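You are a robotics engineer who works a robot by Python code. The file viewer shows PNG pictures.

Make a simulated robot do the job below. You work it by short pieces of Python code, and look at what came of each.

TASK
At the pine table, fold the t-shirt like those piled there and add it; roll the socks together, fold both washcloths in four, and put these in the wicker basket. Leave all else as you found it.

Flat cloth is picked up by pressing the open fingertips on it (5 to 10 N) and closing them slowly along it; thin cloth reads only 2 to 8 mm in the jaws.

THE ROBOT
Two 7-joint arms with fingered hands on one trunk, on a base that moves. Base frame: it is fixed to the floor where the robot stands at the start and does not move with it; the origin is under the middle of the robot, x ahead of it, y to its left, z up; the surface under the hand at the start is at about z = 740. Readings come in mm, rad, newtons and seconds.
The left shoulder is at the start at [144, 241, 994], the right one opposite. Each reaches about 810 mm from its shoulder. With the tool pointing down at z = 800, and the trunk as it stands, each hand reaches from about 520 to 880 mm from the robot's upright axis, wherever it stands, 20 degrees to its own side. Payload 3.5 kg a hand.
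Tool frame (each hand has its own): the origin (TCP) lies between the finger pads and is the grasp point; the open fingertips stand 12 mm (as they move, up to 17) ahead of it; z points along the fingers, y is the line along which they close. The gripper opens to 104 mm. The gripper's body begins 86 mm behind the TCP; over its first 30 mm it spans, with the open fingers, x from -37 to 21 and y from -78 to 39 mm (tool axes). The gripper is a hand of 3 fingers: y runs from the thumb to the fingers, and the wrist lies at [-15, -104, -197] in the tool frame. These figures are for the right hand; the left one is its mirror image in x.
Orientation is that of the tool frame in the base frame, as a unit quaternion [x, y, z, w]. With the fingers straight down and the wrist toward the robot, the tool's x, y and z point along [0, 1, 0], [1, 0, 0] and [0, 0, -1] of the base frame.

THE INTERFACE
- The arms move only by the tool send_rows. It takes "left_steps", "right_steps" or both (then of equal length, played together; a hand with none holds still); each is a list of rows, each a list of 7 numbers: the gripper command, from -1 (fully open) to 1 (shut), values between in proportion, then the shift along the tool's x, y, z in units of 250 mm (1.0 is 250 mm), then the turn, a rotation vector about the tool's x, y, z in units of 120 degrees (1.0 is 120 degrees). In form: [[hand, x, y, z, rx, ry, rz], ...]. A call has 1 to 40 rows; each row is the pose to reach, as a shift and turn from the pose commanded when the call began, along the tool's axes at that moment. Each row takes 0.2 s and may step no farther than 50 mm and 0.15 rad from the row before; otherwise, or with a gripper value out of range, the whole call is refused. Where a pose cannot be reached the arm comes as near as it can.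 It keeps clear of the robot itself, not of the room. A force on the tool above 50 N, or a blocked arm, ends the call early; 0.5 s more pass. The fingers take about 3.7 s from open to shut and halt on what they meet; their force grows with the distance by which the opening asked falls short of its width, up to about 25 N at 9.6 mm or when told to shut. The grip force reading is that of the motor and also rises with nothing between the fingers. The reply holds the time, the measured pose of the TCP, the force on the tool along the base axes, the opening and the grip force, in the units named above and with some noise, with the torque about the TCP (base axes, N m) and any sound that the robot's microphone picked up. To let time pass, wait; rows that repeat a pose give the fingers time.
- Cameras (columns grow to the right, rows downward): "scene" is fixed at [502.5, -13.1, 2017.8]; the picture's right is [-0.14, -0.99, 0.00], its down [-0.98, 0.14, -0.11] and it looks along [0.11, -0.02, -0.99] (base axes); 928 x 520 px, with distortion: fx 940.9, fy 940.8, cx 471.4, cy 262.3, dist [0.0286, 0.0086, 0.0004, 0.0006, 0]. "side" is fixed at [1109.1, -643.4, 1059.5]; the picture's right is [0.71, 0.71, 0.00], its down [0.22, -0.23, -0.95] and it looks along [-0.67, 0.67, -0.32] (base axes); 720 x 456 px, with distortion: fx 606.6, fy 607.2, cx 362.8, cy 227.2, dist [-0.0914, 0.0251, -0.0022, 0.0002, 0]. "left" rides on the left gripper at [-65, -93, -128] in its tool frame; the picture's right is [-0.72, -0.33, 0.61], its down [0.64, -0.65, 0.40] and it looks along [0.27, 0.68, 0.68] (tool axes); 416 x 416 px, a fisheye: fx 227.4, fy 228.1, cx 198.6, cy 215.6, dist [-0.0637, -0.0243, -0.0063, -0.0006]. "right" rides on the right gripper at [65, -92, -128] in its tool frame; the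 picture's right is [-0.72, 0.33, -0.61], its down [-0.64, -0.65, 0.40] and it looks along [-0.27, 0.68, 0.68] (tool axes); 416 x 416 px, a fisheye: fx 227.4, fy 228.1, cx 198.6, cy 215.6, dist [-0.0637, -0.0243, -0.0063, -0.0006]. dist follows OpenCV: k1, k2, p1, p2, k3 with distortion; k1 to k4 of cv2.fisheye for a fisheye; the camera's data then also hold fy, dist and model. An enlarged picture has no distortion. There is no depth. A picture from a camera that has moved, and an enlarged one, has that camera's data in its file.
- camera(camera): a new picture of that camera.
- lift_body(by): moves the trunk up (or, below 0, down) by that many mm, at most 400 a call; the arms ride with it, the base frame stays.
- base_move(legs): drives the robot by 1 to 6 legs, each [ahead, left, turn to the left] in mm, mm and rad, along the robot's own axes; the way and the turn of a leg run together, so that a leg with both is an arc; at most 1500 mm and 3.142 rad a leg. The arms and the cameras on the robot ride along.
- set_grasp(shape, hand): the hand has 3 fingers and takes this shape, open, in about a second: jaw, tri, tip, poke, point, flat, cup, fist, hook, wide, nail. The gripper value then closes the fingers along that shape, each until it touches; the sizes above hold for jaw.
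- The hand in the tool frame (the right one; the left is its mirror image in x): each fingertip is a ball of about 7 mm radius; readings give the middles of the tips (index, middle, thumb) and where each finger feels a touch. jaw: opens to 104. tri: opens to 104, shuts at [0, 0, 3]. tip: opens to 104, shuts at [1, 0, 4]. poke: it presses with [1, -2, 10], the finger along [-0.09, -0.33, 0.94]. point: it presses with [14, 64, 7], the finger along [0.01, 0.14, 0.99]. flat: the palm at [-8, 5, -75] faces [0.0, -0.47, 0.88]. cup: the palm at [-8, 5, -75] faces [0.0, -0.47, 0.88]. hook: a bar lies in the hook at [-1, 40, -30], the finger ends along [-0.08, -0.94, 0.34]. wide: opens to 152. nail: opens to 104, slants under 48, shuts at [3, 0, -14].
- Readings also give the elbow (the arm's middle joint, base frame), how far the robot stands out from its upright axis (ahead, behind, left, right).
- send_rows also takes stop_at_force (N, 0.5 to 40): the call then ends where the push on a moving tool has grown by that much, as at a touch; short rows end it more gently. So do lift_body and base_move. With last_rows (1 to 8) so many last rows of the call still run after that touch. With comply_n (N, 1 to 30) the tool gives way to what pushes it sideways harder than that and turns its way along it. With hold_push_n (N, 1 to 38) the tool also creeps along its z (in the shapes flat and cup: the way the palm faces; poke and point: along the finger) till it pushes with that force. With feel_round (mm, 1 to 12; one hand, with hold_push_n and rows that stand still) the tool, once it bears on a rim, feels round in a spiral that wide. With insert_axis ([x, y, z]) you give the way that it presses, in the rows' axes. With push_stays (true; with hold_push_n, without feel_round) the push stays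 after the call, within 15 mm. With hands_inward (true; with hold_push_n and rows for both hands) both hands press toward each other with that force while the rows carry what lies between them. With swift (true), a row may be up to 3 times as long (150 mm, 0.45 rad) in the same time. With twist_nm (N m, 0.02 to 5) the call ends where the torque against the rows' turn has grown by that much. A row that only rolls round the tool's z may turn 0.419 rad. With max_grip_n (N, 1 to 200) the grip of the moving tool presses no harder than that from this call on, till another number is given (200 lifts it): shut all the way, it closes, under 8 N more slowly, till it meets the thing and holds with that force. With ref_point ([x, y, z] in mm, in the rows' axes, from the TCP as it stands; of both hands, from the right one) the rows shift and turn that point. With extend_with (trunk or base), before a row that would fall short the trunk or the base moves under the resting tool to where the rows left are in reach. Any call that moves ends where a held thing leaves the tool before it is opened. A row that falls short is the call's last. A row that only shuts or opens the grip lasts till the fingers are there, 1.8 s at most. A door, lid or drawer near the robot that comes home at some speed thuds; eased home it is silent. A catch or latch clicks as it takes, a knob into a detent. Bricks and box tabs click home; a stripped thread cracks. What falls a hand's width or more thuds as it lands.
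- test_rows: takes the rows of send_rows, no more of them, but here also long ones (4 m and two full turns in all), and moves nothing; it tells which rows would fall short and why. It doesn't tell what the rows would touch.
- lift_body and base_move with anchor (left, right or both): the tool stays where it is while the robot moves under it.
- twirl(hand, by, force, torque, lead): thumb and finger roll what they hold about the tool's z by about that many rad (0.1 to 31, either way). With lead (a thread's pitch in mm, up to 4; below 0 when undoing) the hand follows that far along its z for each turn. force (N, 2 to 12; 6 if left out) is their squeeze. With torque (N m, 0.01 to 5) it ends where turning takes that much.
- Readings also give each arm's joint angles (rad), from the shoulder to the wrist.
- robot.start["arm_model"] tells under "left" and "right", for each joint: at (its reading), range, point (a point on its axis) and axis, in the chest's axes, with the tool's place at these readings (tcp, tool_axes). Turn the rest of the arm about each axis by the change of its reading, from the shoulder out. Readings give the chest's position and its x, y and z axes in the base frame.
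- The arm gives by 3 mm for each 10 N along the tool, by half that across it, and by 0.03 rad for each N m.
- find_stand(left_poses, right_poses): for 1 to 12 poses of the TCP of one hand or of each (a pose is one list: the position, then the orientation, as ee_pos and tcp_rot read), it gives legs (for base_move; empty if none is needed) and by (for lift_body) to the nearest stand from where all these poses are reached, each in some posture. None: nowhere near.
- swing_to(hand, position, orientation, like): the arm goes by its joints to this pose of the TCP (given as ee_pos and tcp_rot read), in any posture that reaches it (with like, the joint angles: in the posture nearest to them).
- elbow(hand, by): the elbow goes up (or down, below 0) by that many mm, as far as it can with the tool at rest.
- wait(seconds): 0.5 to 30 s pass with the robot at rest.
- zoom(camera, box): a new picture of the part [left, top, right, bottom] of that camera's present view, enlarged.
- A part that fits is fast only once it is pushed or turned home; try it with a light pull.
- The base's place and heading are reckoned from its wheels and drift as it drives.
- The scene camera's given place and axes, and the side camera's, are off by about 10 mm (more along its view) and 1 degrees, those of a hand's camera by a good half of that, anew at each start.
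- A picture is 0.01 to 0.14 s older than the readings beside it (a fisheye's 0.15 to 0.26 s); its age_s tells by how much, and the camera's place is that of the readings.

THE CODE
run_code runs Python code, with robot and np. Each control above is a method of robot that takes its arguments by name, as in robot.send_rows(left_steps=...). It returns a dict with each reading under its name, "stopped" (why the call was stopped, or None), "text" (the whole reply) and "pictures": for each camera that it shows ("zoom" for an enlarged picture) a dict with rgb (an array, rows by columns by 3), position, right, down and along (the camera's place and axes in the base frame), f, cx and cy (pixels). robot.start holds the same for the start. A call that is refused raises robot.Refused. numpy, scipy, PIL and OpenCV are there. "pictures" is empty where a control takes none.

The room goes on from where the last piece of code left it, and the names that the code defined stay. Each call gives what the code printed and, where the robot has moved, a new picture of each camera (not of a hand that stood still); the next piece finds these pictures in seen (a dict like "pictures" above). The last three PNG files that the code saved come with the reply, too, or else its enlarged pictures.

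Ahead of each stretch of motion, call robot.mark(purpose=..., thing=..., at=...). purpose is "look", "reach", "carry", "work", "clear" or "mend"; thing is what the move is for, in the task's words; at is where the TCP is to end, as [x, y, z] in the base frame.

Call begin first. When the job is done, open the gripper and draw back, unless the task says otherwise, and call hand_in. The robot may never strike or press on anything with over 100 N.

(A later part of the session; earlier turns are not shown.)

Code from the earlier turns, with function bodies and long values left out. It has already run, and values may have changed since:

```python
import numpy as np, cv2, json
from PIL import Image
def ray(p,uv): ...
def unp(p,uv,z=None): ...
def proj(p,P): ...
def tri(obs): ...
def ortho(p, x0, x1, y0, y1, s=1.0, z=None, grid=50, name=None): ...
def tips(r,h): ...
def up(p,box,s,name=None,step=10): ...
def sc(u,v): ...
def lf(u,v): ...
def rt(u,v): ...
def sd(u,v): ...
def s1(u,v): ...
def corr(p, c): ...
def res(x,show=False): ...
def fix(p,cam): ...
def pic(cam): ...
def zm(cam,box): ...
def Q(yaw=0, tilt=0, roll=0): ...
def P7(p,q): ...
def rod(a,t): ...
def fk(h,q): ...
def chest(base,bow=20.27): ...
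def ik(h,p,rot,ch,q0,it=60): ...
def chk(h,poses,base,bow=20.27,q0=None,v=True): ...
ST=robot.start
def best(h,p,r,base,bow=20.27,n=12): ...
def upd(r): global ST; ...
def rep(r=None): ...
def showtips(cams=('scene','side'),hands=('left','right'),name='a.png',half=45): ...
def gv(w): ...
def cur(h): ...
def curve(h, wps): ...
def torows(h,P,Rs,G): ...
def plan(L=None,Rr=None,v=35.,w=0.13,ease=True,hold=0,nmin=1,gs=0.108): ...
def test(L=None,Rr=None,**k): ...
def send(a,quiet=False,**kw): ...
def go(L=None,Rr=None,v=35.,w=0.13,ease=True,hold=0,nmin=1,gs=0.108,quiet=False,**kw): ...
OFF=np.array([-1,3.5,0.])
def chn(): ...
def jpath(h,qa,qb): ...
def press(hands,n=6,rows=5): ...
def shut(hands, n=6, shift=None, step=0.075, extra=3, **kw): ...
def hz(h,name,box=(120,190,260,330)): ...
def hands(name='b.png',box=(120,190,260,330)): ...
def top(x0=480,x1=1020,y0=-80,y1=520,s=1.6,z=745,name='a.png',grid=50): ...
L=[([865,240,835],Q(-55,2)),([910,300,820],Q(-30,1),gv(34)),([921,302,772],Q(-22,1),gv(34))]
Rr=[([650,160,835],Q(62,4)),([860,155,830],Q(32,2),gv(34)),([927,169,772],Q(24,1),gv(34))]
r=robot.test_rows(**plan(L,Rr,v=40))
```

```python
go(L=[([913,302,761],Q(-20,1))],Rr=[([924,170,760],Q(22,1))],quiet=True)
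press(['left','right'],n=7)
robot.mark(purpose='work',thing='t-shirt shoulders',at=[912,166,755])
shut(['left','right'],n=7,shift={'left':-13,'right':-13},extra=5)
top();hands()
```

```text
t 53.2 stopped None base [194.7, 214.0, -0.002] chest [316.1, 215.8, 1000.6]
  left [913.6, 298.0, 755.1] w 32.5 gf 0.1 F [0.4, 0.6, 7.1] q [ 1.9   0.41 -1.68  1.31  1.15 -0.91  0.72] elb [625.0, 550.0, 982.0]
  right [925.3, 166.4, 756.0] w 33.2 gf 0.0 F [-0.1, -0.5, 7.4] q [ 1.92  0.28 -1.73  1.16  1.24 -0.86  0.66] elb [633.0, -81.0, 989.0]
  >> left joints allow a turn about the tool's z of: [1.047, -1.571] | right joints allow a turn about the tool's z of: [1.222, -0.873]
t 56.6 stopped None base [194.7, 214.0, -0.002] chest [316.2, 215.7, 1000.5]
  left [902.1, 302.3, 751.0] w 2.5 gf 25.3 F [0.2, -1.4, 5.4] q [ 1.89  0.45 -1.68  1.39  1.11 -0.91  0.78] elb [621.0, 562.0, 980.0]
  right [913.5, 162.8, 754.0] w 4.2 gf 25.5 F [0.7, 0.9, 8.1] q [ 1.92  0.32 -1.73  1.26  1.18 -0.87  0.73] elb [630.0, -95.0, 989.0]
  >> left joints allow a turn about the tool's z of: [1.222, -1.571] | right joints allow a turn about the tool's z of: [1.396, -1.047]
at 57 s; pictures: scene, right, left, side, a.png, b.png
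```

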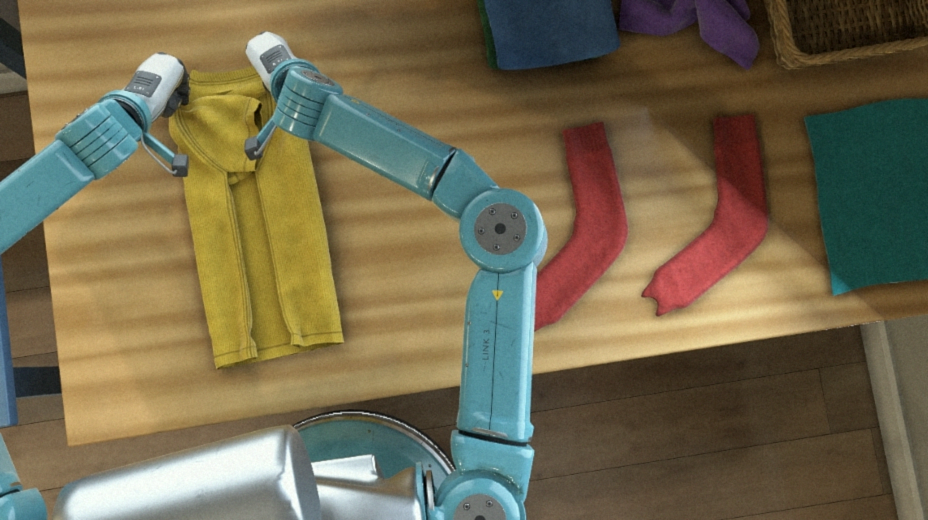

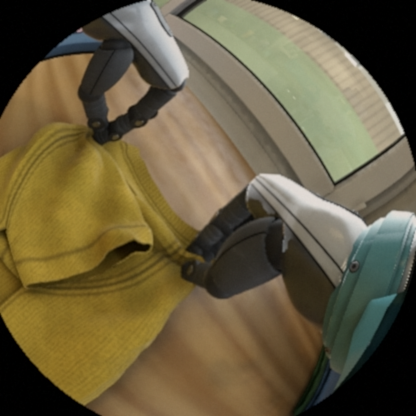

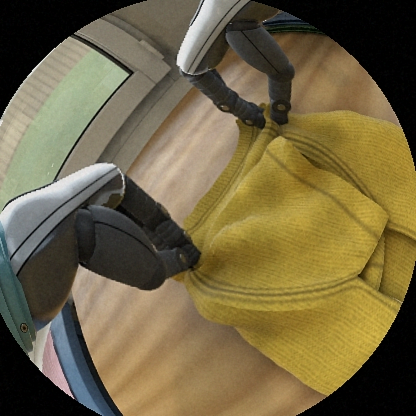

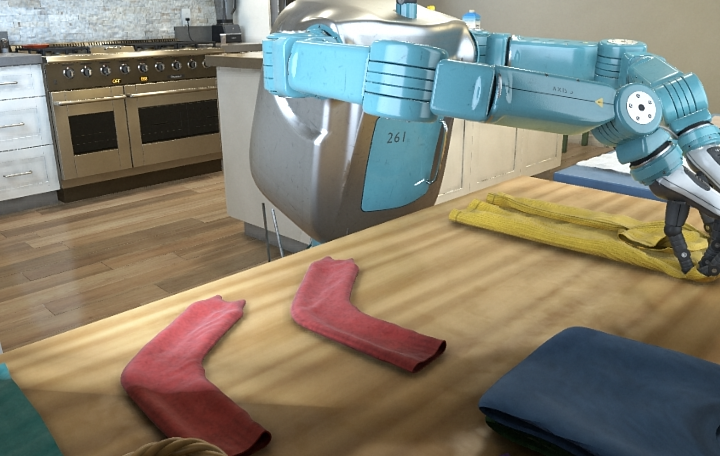

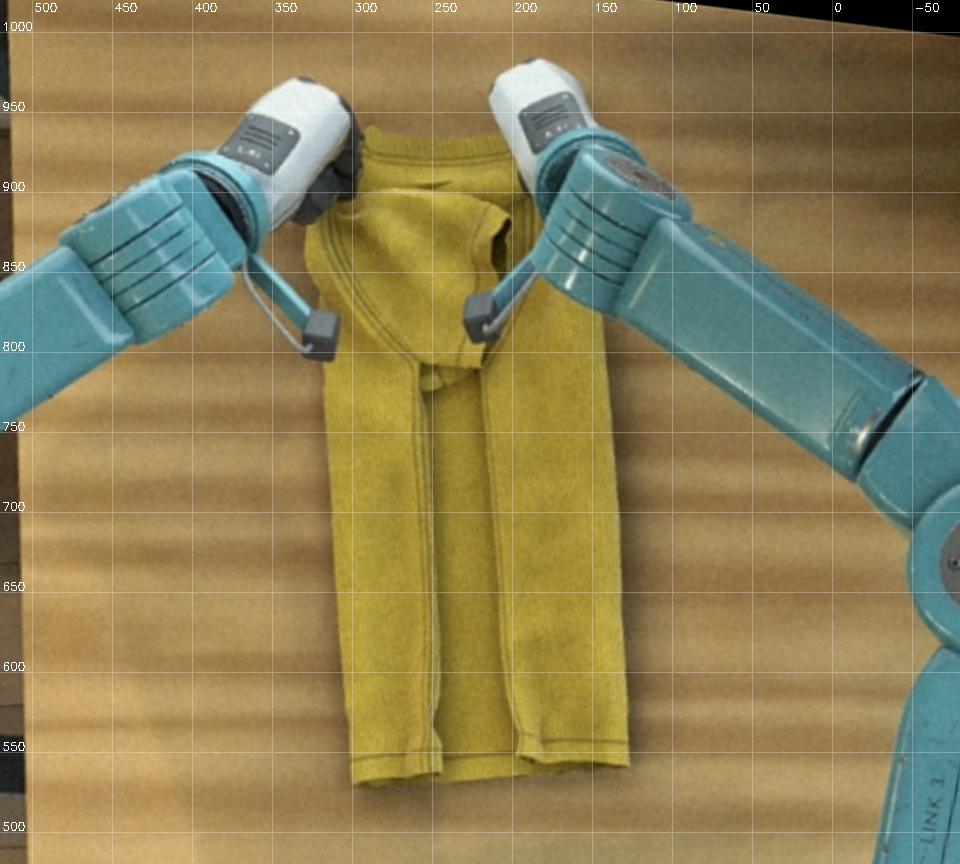

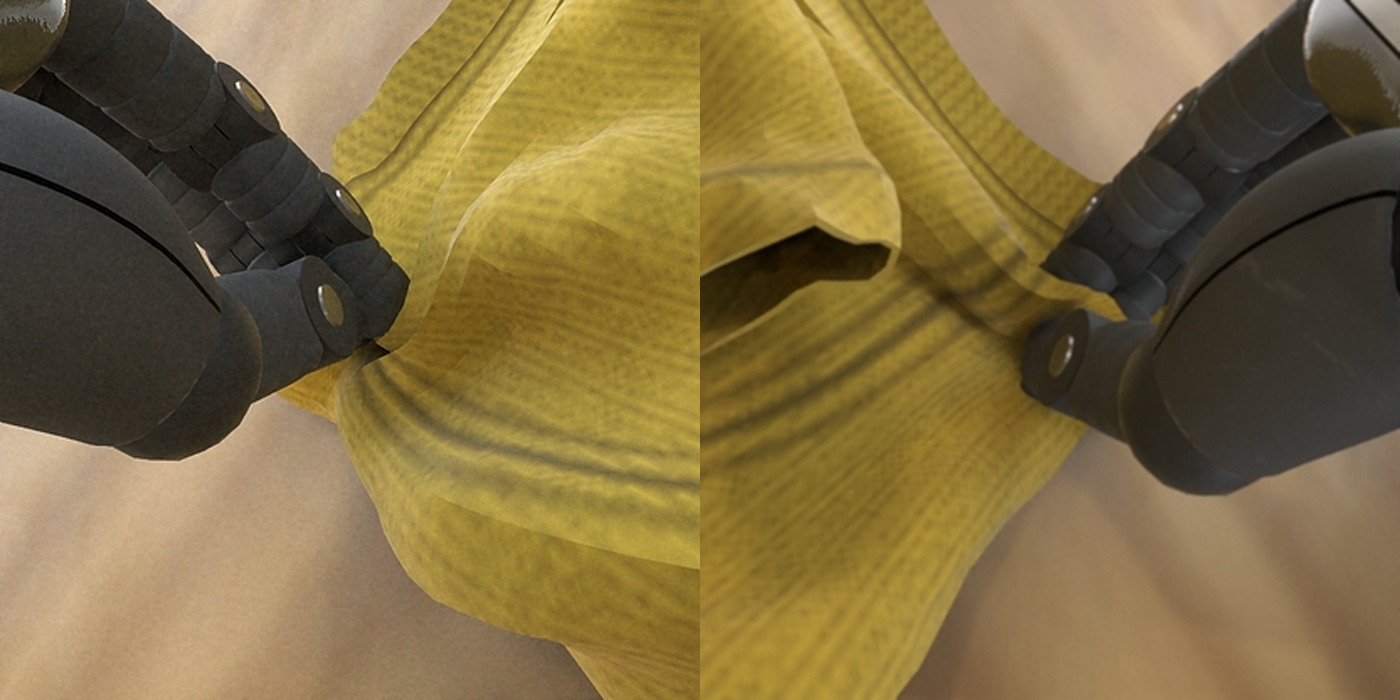

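```python
robot.mark(purpose='work',thing='t-shirt half fold',at=[604,148,772])
go(L=[([893,305,795],Q(-21,2)),([862,303,842],Q(-22,5)),([818,301,872],Q(-23,8))],Rr=[([904,165,795],Q(23,2)),([873,164,842],Q(25,5)),([829,161,872],Q(27,8))],v=24)
top();hands(box=(90,150,330,390))
```

```text
t 59.3 stopped None base [194.7, 214.0, -0.002] chest [317.2, 215.9, 1000.5]
  left [819.9, 297.5, 869.0] w 1.5 gf 24.7 F [0.7, -0.9, -0.1] q [ 2.09  0.65 -1.58  1.89  1.1  -1.12  0.98] elb [591.0, 616.0, 1035.0]
  right [830.5, 156.8, 867.3] w 4.4 gf 25.0 F [0.4, 0.5, -1.1] q [ 2.13  0.57 -1.64  1.8   1.15 -1.03  0.92] elb [599.0, -165.0, 1045.0]
  >> left joints allow a turn about the tool's z of: [2.269, -2.618] | right joints allow a turn about the tool's z of: [2.443, -1.92]
at 59 s; pictures: scene, right, left, side, a.png, b.png
```

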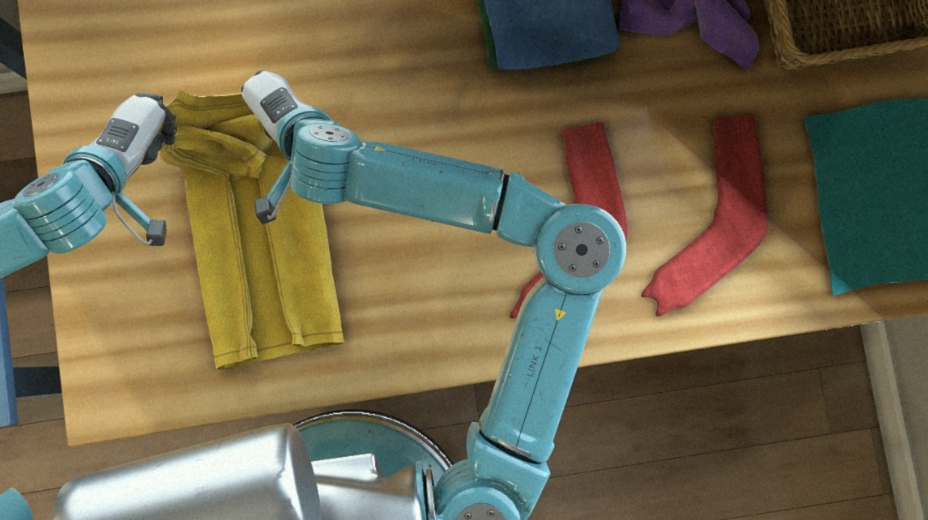

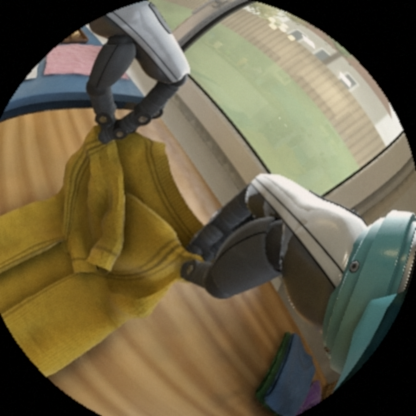

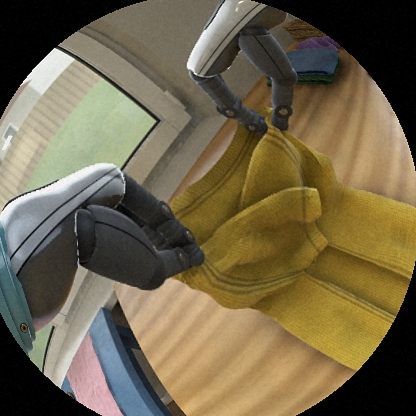

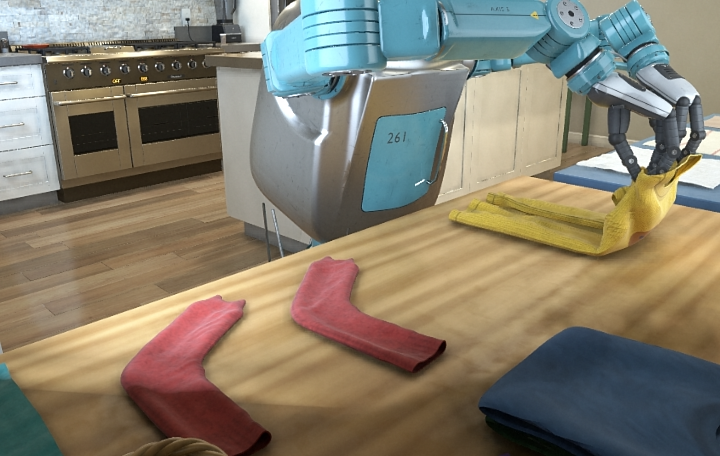

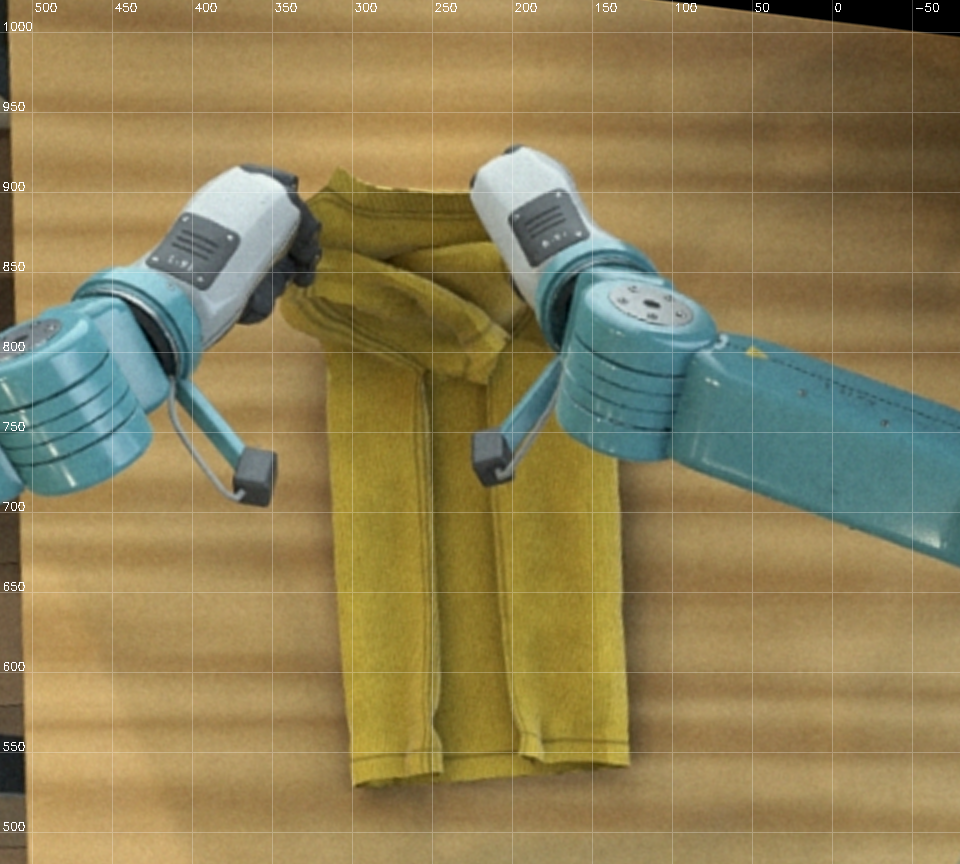

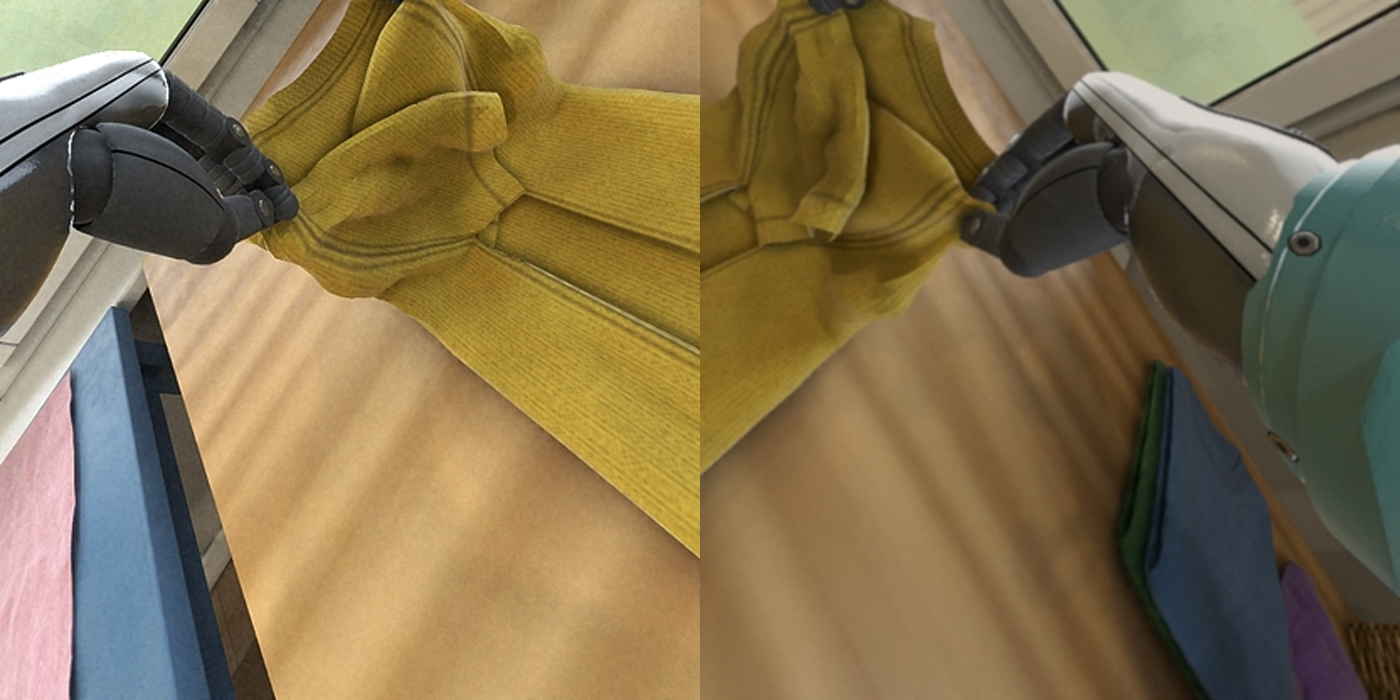

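```python
r=upd(robot.base_move(legs=[[-135,-8,0]]));rep(r)
L=[([640,291,842],Q(-26,16)),([607,289,803],Q(-27,22)),([594,288,773],Q(-27,25))]
Rr=[([651,151,842],Q(30,16)),([618,149,803],Q(32,22)),([605,148,773],Q(33,25))]
r=robot.test_rows(**plan(L,Rr,v=22)); print(r['text'])
top()
```

```text
t 61.0 stopped None base [59.1, 208.9, -0.003] chest [182.4, 207.5, 1000.5]
  left [685.2, 288.8, 869.1] w 1.5 gf 24.6 F [0.2, -0.2, 0.2] q [ 2.09  0.65 -1.58  1.89  1.1  -1.12  0.98] elb [457.0, 607.0, 1035.0]
  right [695.2, 148.2, 867.4] w 4.4 gf 24.7 F [0.0, 0.7, -1.0] q [ 2.12  0.58 -1.64  1.8   1.15 -1.03  0.92] elb [463.0, -175.0, 1044.0]
every row is in reach
left fingertips at the last pose, as now bent (base frame): [[592.0, 280.0, 773.0], [609.0, 291.0, 773.0], [599.0, 287.0, 776.0]]
right fingertips at the last pose, as now bent (base frame): [[612.0, 151.0, 774.0], [620.0, 142.0, 773.0], [604.0, 140.0, 770.0]]
at 61 s; pictures: scene, right, left, side, a.png
```

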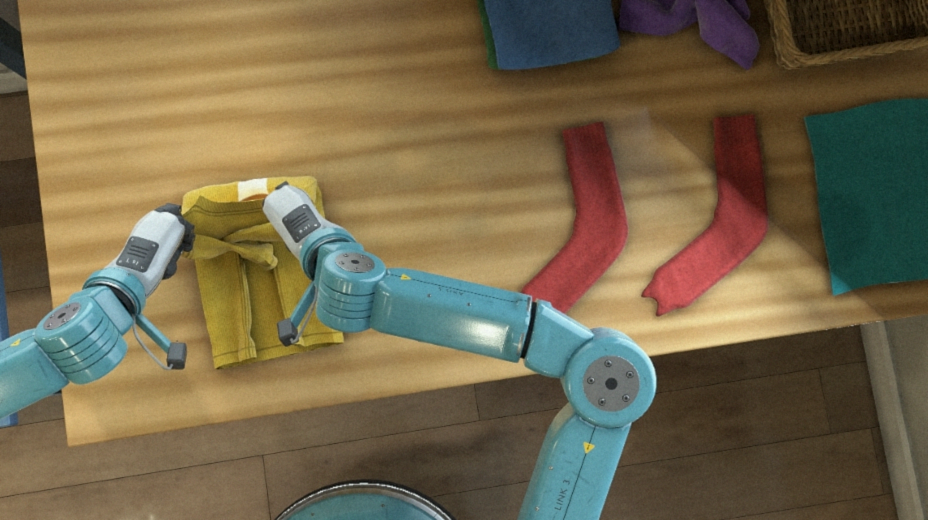

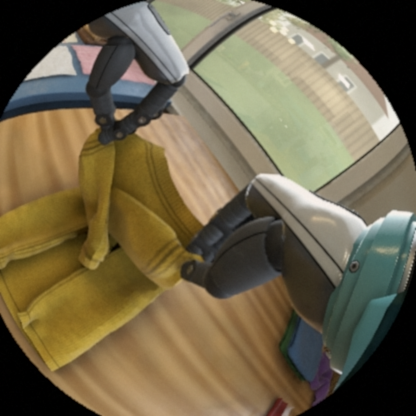

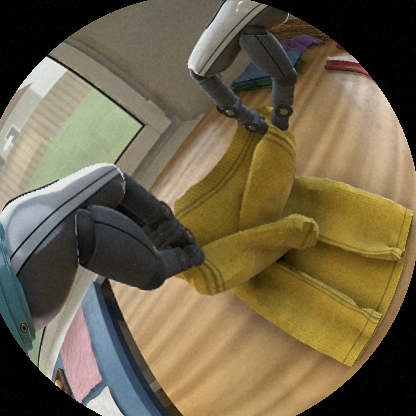

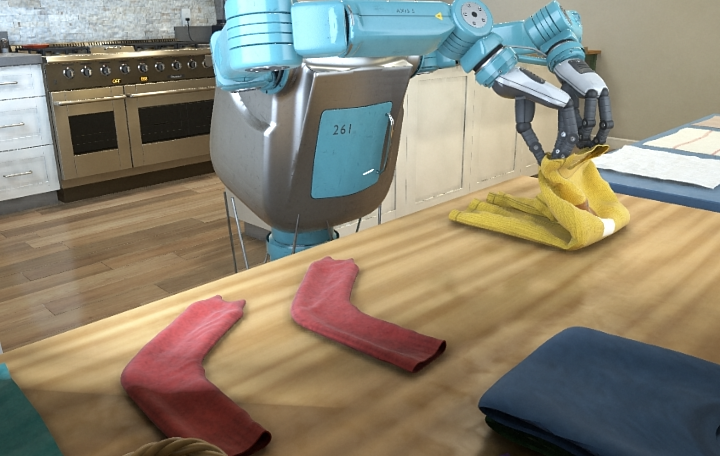

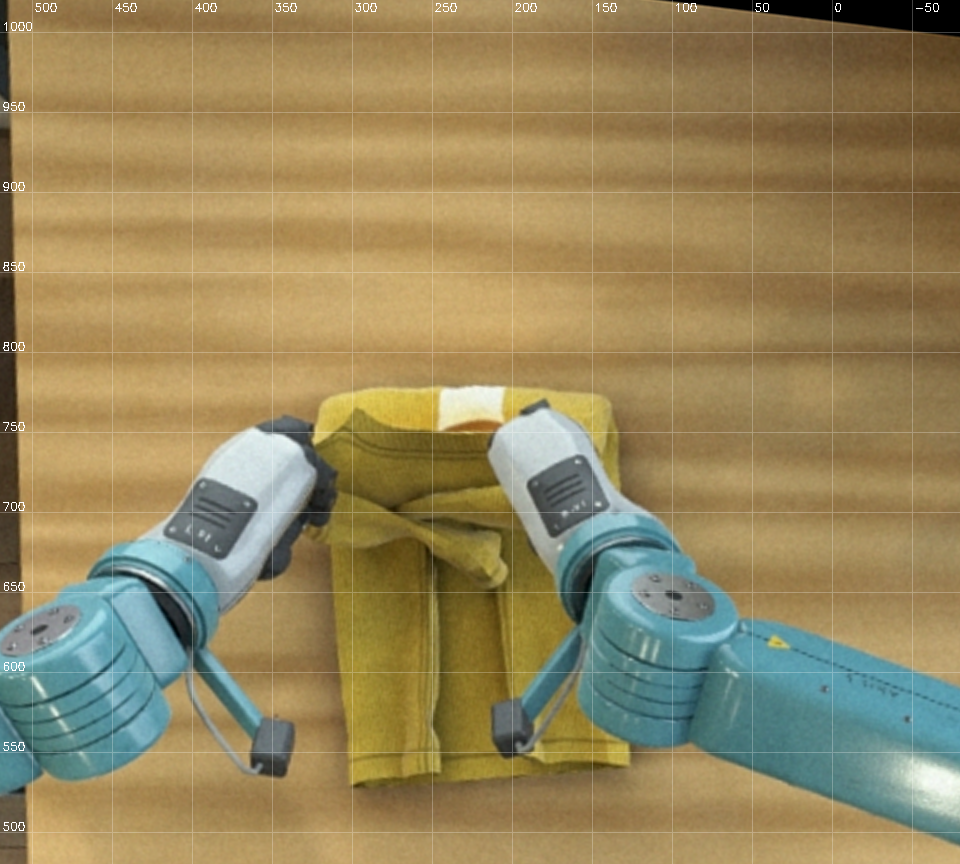

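```python
go(L,Rr,v=22)
top(480,820,60,380,3);hands(box=(90,150,330,390))
Image.fromarray(robot.zoom(camera='side',box=[420,130,660,282])['pictures']['zoom']['rgb']).save('c.png')
```

```text
t 64.0 stopped None base [58.6, 208.9, -0.003] chest [182.3, 207.5, 1000.0]
  left [595.4, 284.7, 772.7] w 1.7 gf 25.3 F [0.8, -0.1, 0.1] q [ 1.7   0.85 -1.69  2.4   0.2  -1.12  1.42] elb [417.0, 655.0, 941.0]
  right [606.1, 144.1, 773.0] w 4.2 gf 25.1 F [-0.1, 1.4, -1.1] q [ 1.74  0.84 -1.71  2.31  0.25 -0.95  1.34] elb [418.0, -239.0, 948.0]
  >> left joints allow a turn about the tool's z of: [1.047, -1.571] | right joints allow a turn about the tool's z of: [1.745, -1.047]
at 67 s; pictures: scene, right, left, side, a.png, b.png, c.png
```

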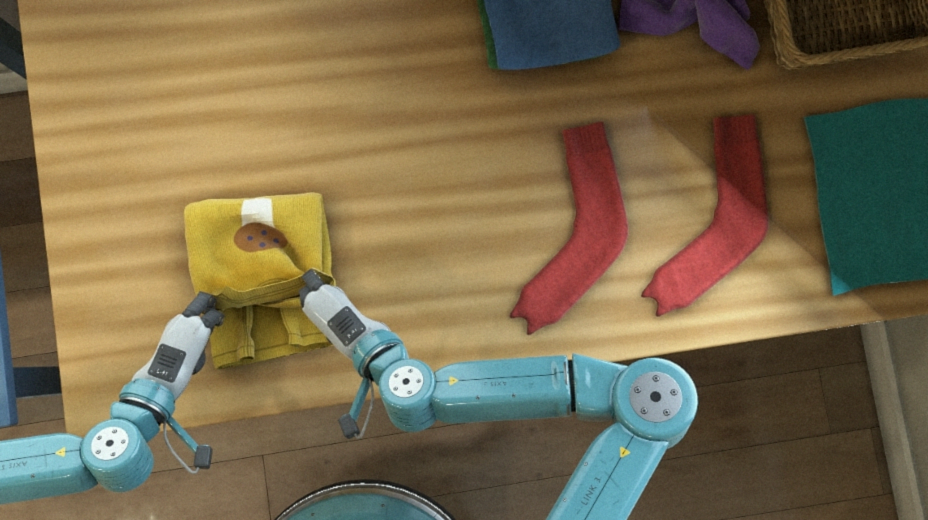

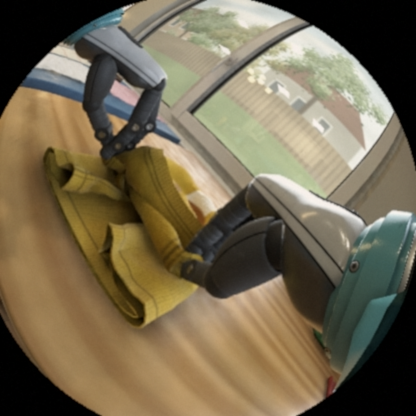

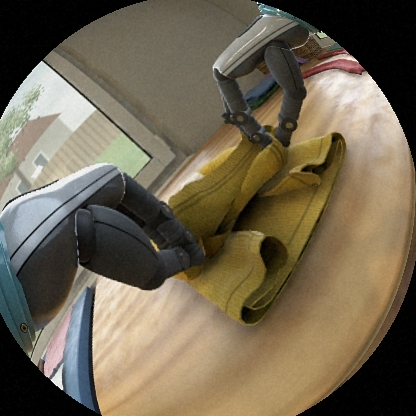

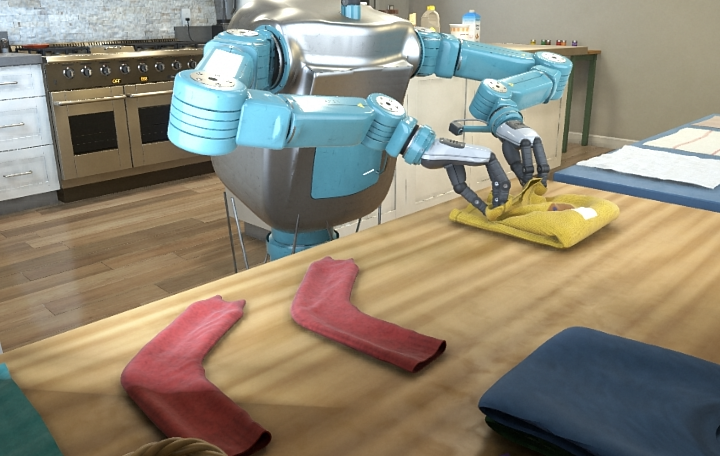

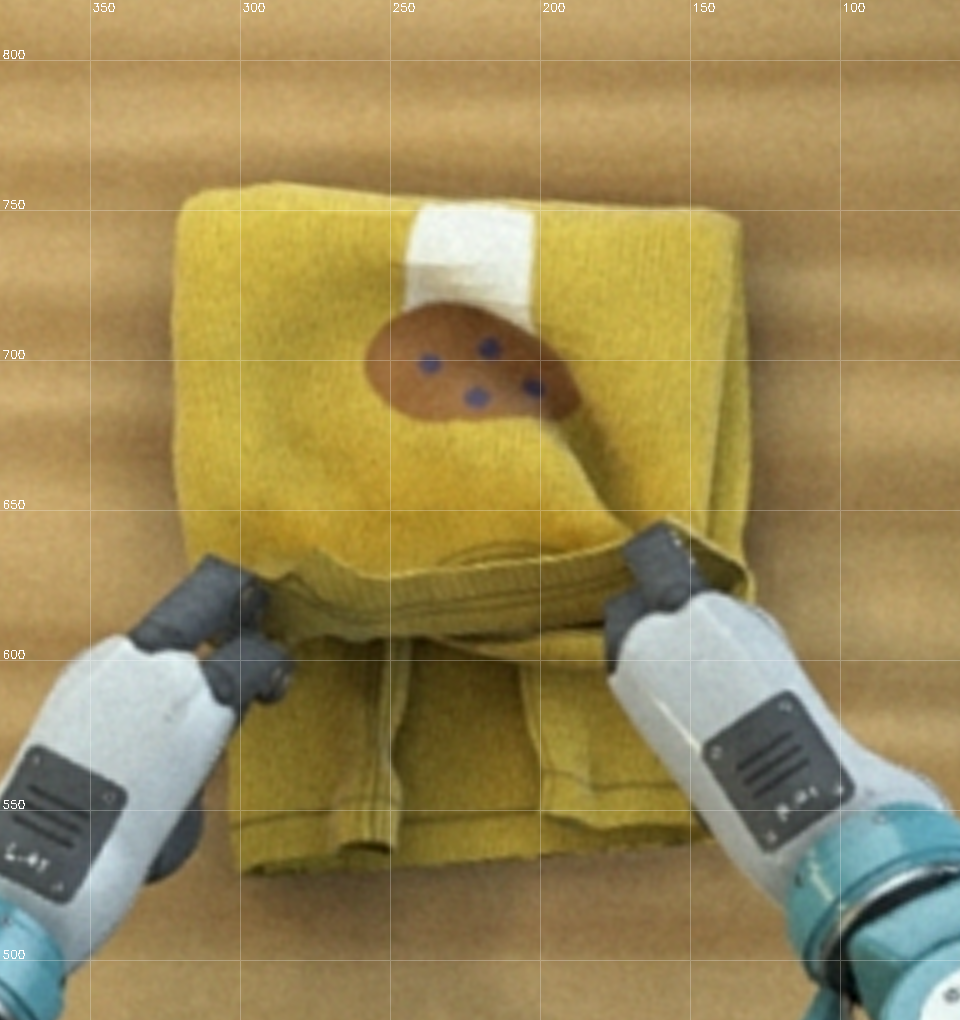

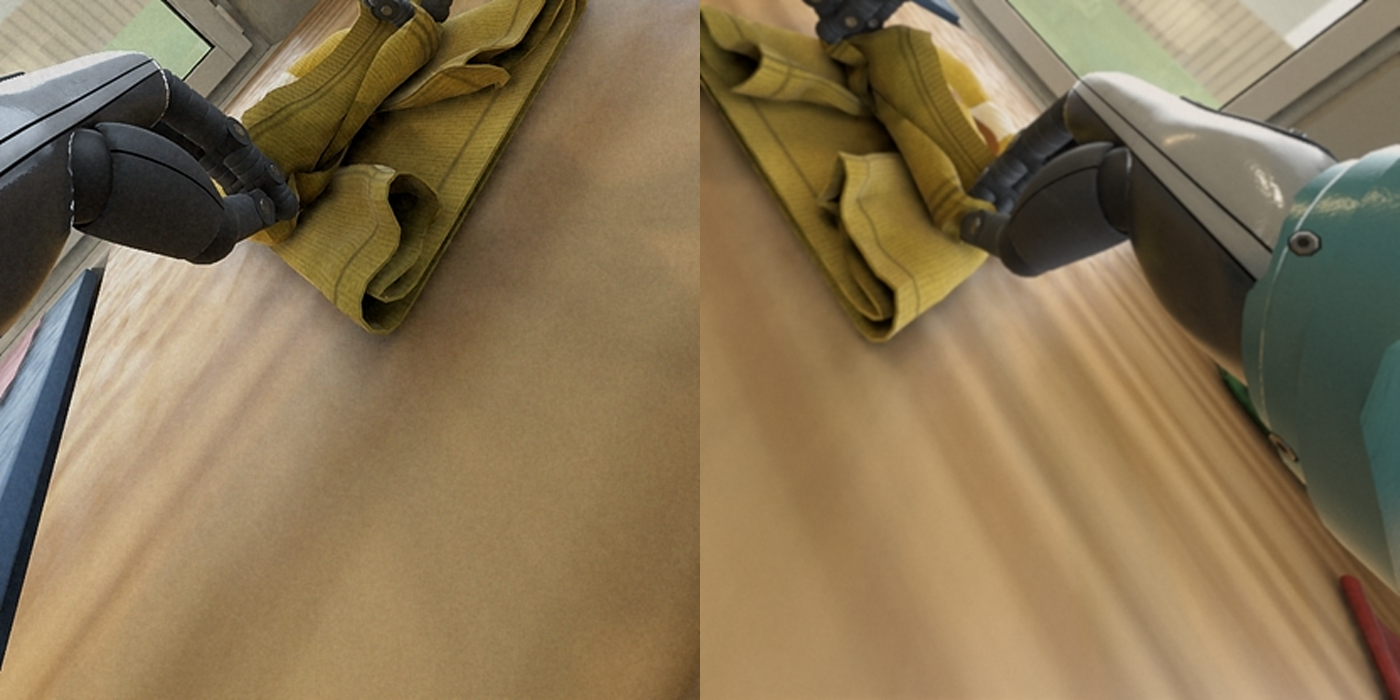

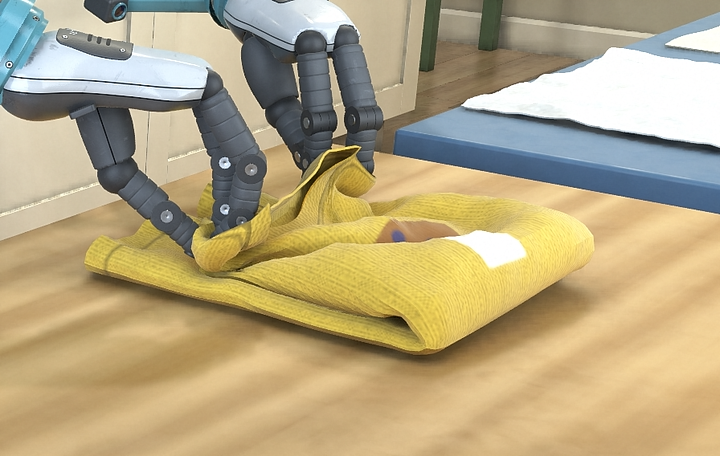

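```python
go(L=[([579,281,772],Q(-30,20))],Rr=[([600,146,772],Q(35,23))],v=12,quiet=True)
robot.mark(purpose='clear',thing='t-shirt shoulders',at=[535,120,800])
go(L=[([575,283,773],Q(-31,17),gv(26))],Rr=[([596,144,773],Q(36,20),gv(26))],hold=1,quiet=True)
L=[([550,284,771],Q(-36,7)),([525,290,774],Q(-42,0)),([520,315,810],Q(-50,-3))]
Rr=[([570,143,770],Q(40,10)),([543,138,773],Q(45,2)),([535,115,810],Q(50,-2))]
r=robot.test_rows(**plan(L,Rr,v=18)); print(r['text'])
if 'every row' in r['text']: go(L,Rr,v=18)
top(480,820,60,380,3);hands(box=(90,120,330,360))
Image.fromarray(robot.zoom(camera='side',box=[420,130,660,282])['pictures']['zoom']['rgb']).save('c.png')
```

```text
every row is in reach
left fingertips at the last pose, as now bent (base frame): [[529.0, 293.0, 805.0], [542.0, 303.0, 805.0], [507.0, 328.0, 808.0]]
right fingertips at the last pose, as now bent (base frame): [[544.0, 131.0, 806.0], [557.0, 119.0, 806.0], [523.0, 95.0, 808.0]]
t 76.8 stopped None base [58.6, 208.9, -0.003] chest [181.8, 207.6, 1001.1]
  left [520.7, 311.7, 810.4] w 26.0 gf 0.1 F [0.1, -0.6, -0.1] q [ 2.1   0.9  -1.68  2.35  1.3  -1.02  0.68] elb [409.0, 666.0, 1027.0]
  right [536.9, 111.8, 810.7] w 24.6 gf 0.1 F [0.2, -0.2, -0.8] q [ 2.19  0.85 -1.8   2.29  1.31 -0.93  0.69] elb [414.0, -241.0, 1046.0]
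  >> left joints allow a turn about the tool's z of: [3.665, -2.967] | right joints allow a turn about the tool's z of: [2.269, -3.491]
at 77 s; pictures: scene, right, left, side, a.png, b.png, c.png
```

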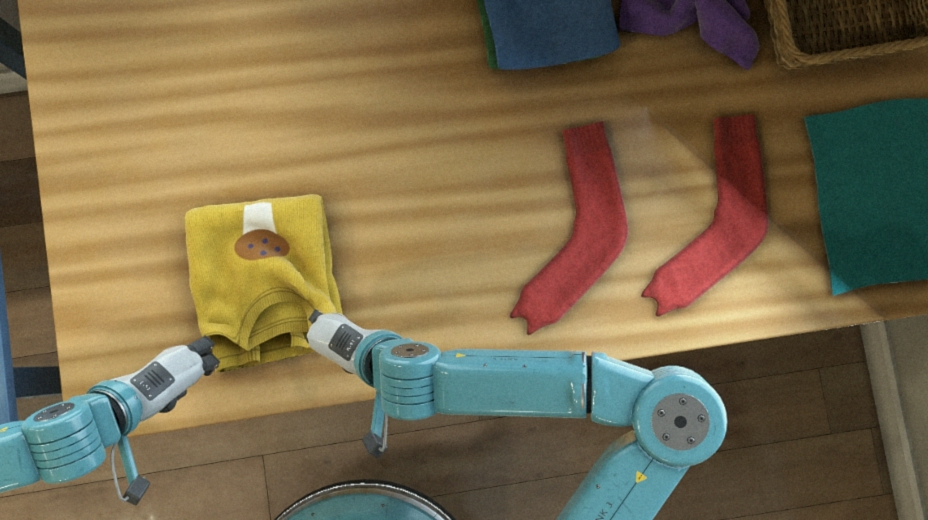

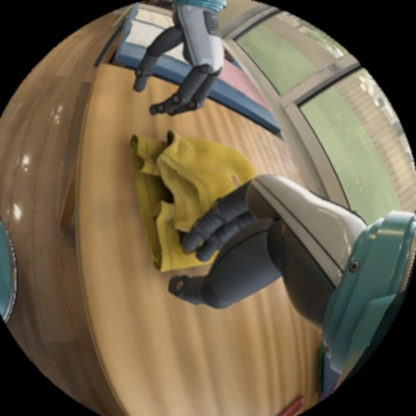

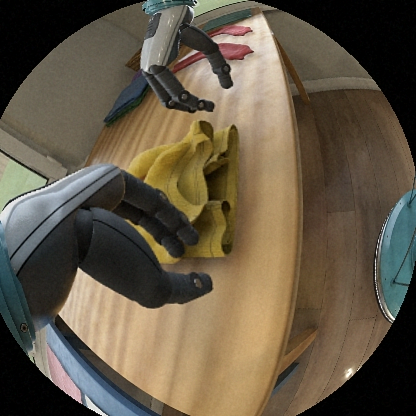

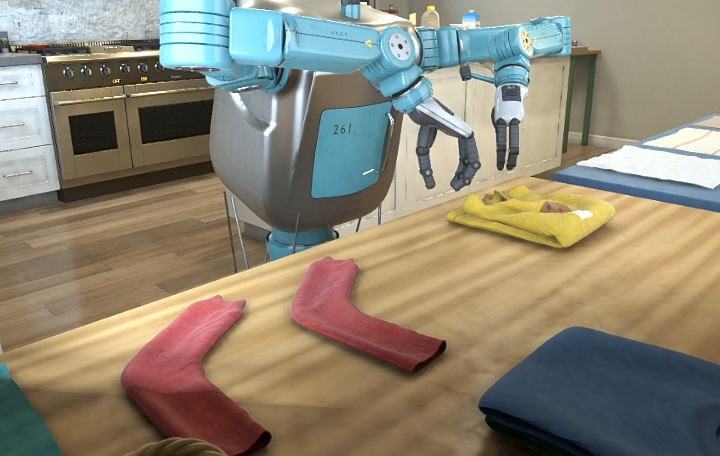

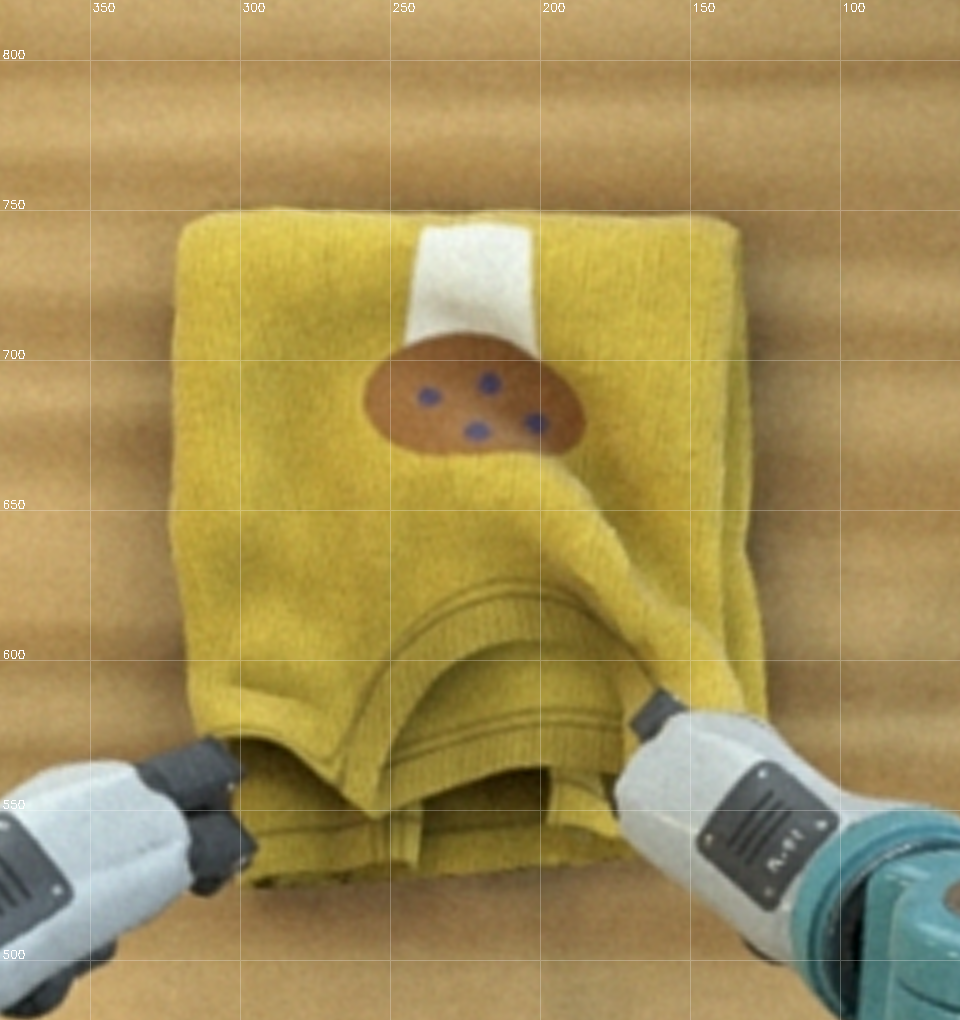

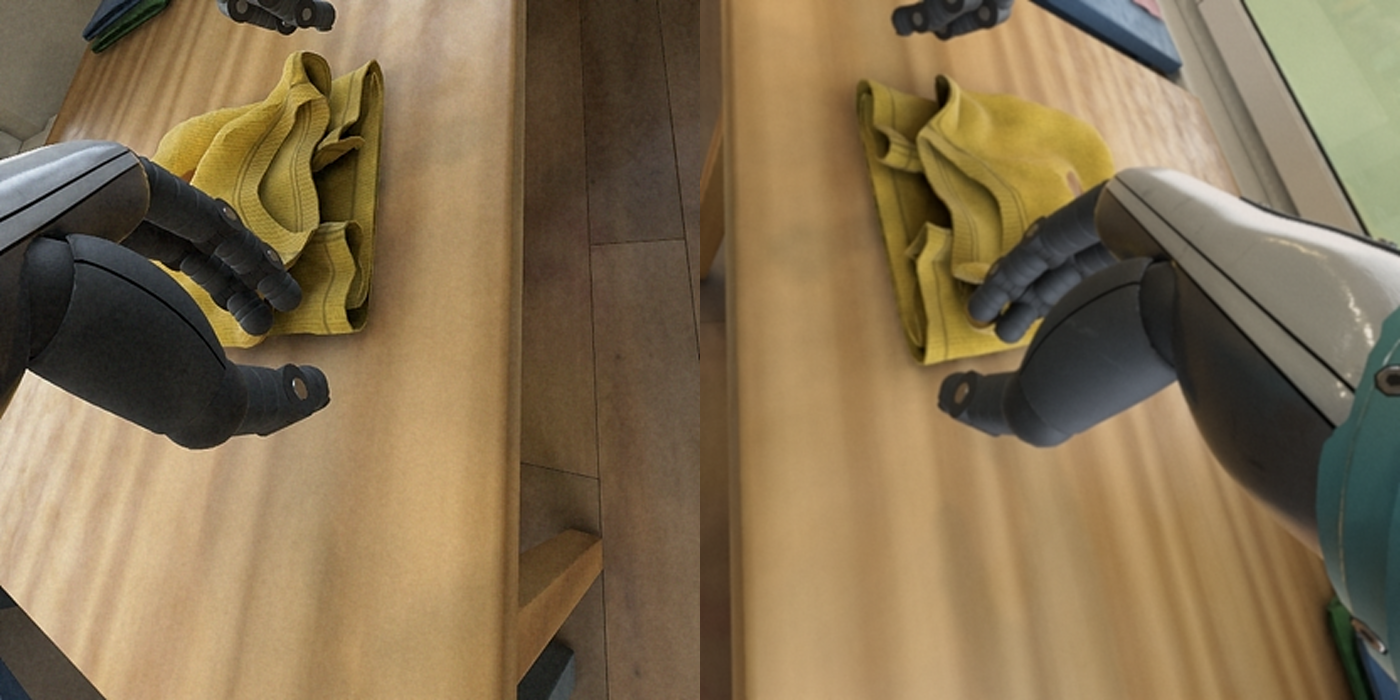

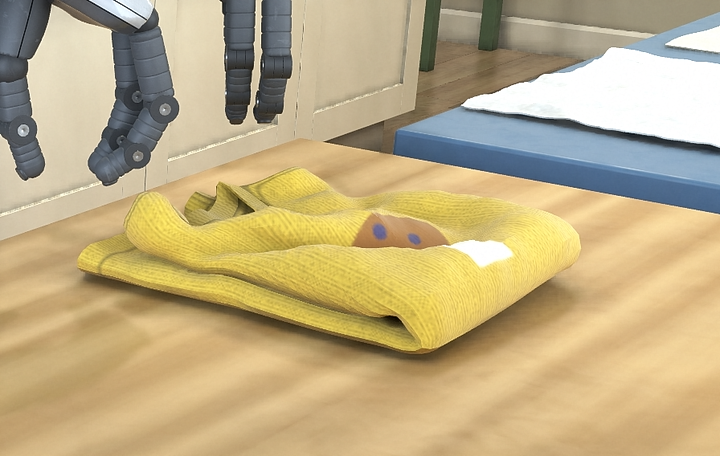

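```python
def base(): 
    b=ST['robot x, y, heading']; return [b[0]+OFF[0],b[1]+OFF[1],b[2]]
def sweep(h,poses,q0=None,b=None,v=True):
    q=np.array(q0 if q0 is not None else ST[h+'_joint angles']); c=chn() if b is None else chest(b[:3],b[3] if len(b)>3 else 20.27)
    for p,r,*lab in poses:
        q,e,m,P=ik(h,p,r,c,q)
        if v: print(' ',h,np.round(p),lab,'err %.0f'%e,'margin %.2f j%d'%(m.min(),m.argmin()+1),'elbow',np.round(P[3]),'q',np.round(q,2))
    return q
sweep('right',[([640,224,760],Q(y),y) for y in (50,80,110,130,150,170)])
sweep('right',[([640,224,760],Q(y),y) for y in (20,-10,-30,-50,-70,-90)])
showtips(cams=('scene','side'),half=35)
```

```text
right [640 224 760] [50] err 0 margin 0.79 j4 elbow [ 483. -127.  957.] q [ 1.79  0.42 -1.52  1.73  1.15 -1.01  0.52]
  right [640 224 760] [80] err 0 margin 0.77 j2 elbow [ 483. -114.  932.] q [ 1.69  0.37 -1.35  1.5   1.55 -1.07 -0.35]
  right [640 224 760] [110] err 0 margin 0.61 j2 elbow [493. -67. 934.] q [ 1.69  0.21 -1.29  1.15  1.83 -1.36 -1.06]
  right [640 224 760] [130] err 0 margin 0.44 j6 elbow [498. -19. 951.] q [ 1.76  0.05 -1.35  0.85  1.95 -1.57 -1.49]
  right [640 224 760] [150] err 0 margin 0.16 j6 elbow [486.  64. 971.] q [ 1.82 -0.23 -1.39  0.33  1.92 -1.84 -2.  ]
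  right [640 224 760] [170] err 26 margin 0.03 j6 elbow [484.  69. 973.] q [ 1.83 -0.24 -1.39  0.38  1.83 -1.97 -2.24]
  right [640 224 760] [20] err 0 margin 0.71 j4 elbow [ 492. -100.  972.] q [ 1.85  0.33 -1.61  1.8   0.89 -1.27  1.24]
  right [640 224 760] [-10] err 0 margin 0.47 j6 elbow [ 501.  -47. 1001.] q [ 1.96  0.15 -1.73  1.71  0.95 -1.54  1.79]
  right [640 224 760] [-30] err 0 margin 0.38 j6 elbow [ 499.   -5. 1025.] q [ 2.05  0.01 -1.83  1.56  1.14 -1.63  2.1 ]
  right [640 224 760] [-50] err 0 margin 0.28 j2 elbow [ 493.   33. 1032.] q [ 2.08 -0.12 -1.89  1.36  1.33 -1.72  2.33]
  right [640 224 760] [-70] err 0 margin 0.16 j2 elbow [ 484.   67. 1025.] q [ 2.06 -0.24 -1.92  1.1   1.49 -1.82  2.5 ]
  right [640 224 760] [-90] err 0 margin 0.05 j2 elbow [ 473.   98. 1006.] q [ 2.   -0.35 -1.92  0.79  1.58 -1.94  2.63]
scene left mm/px 0.223
scene right mm/px 0.224
side left mm/px 0.283
side right mm/px 0.252
at 77 s; pictures: a.png
```

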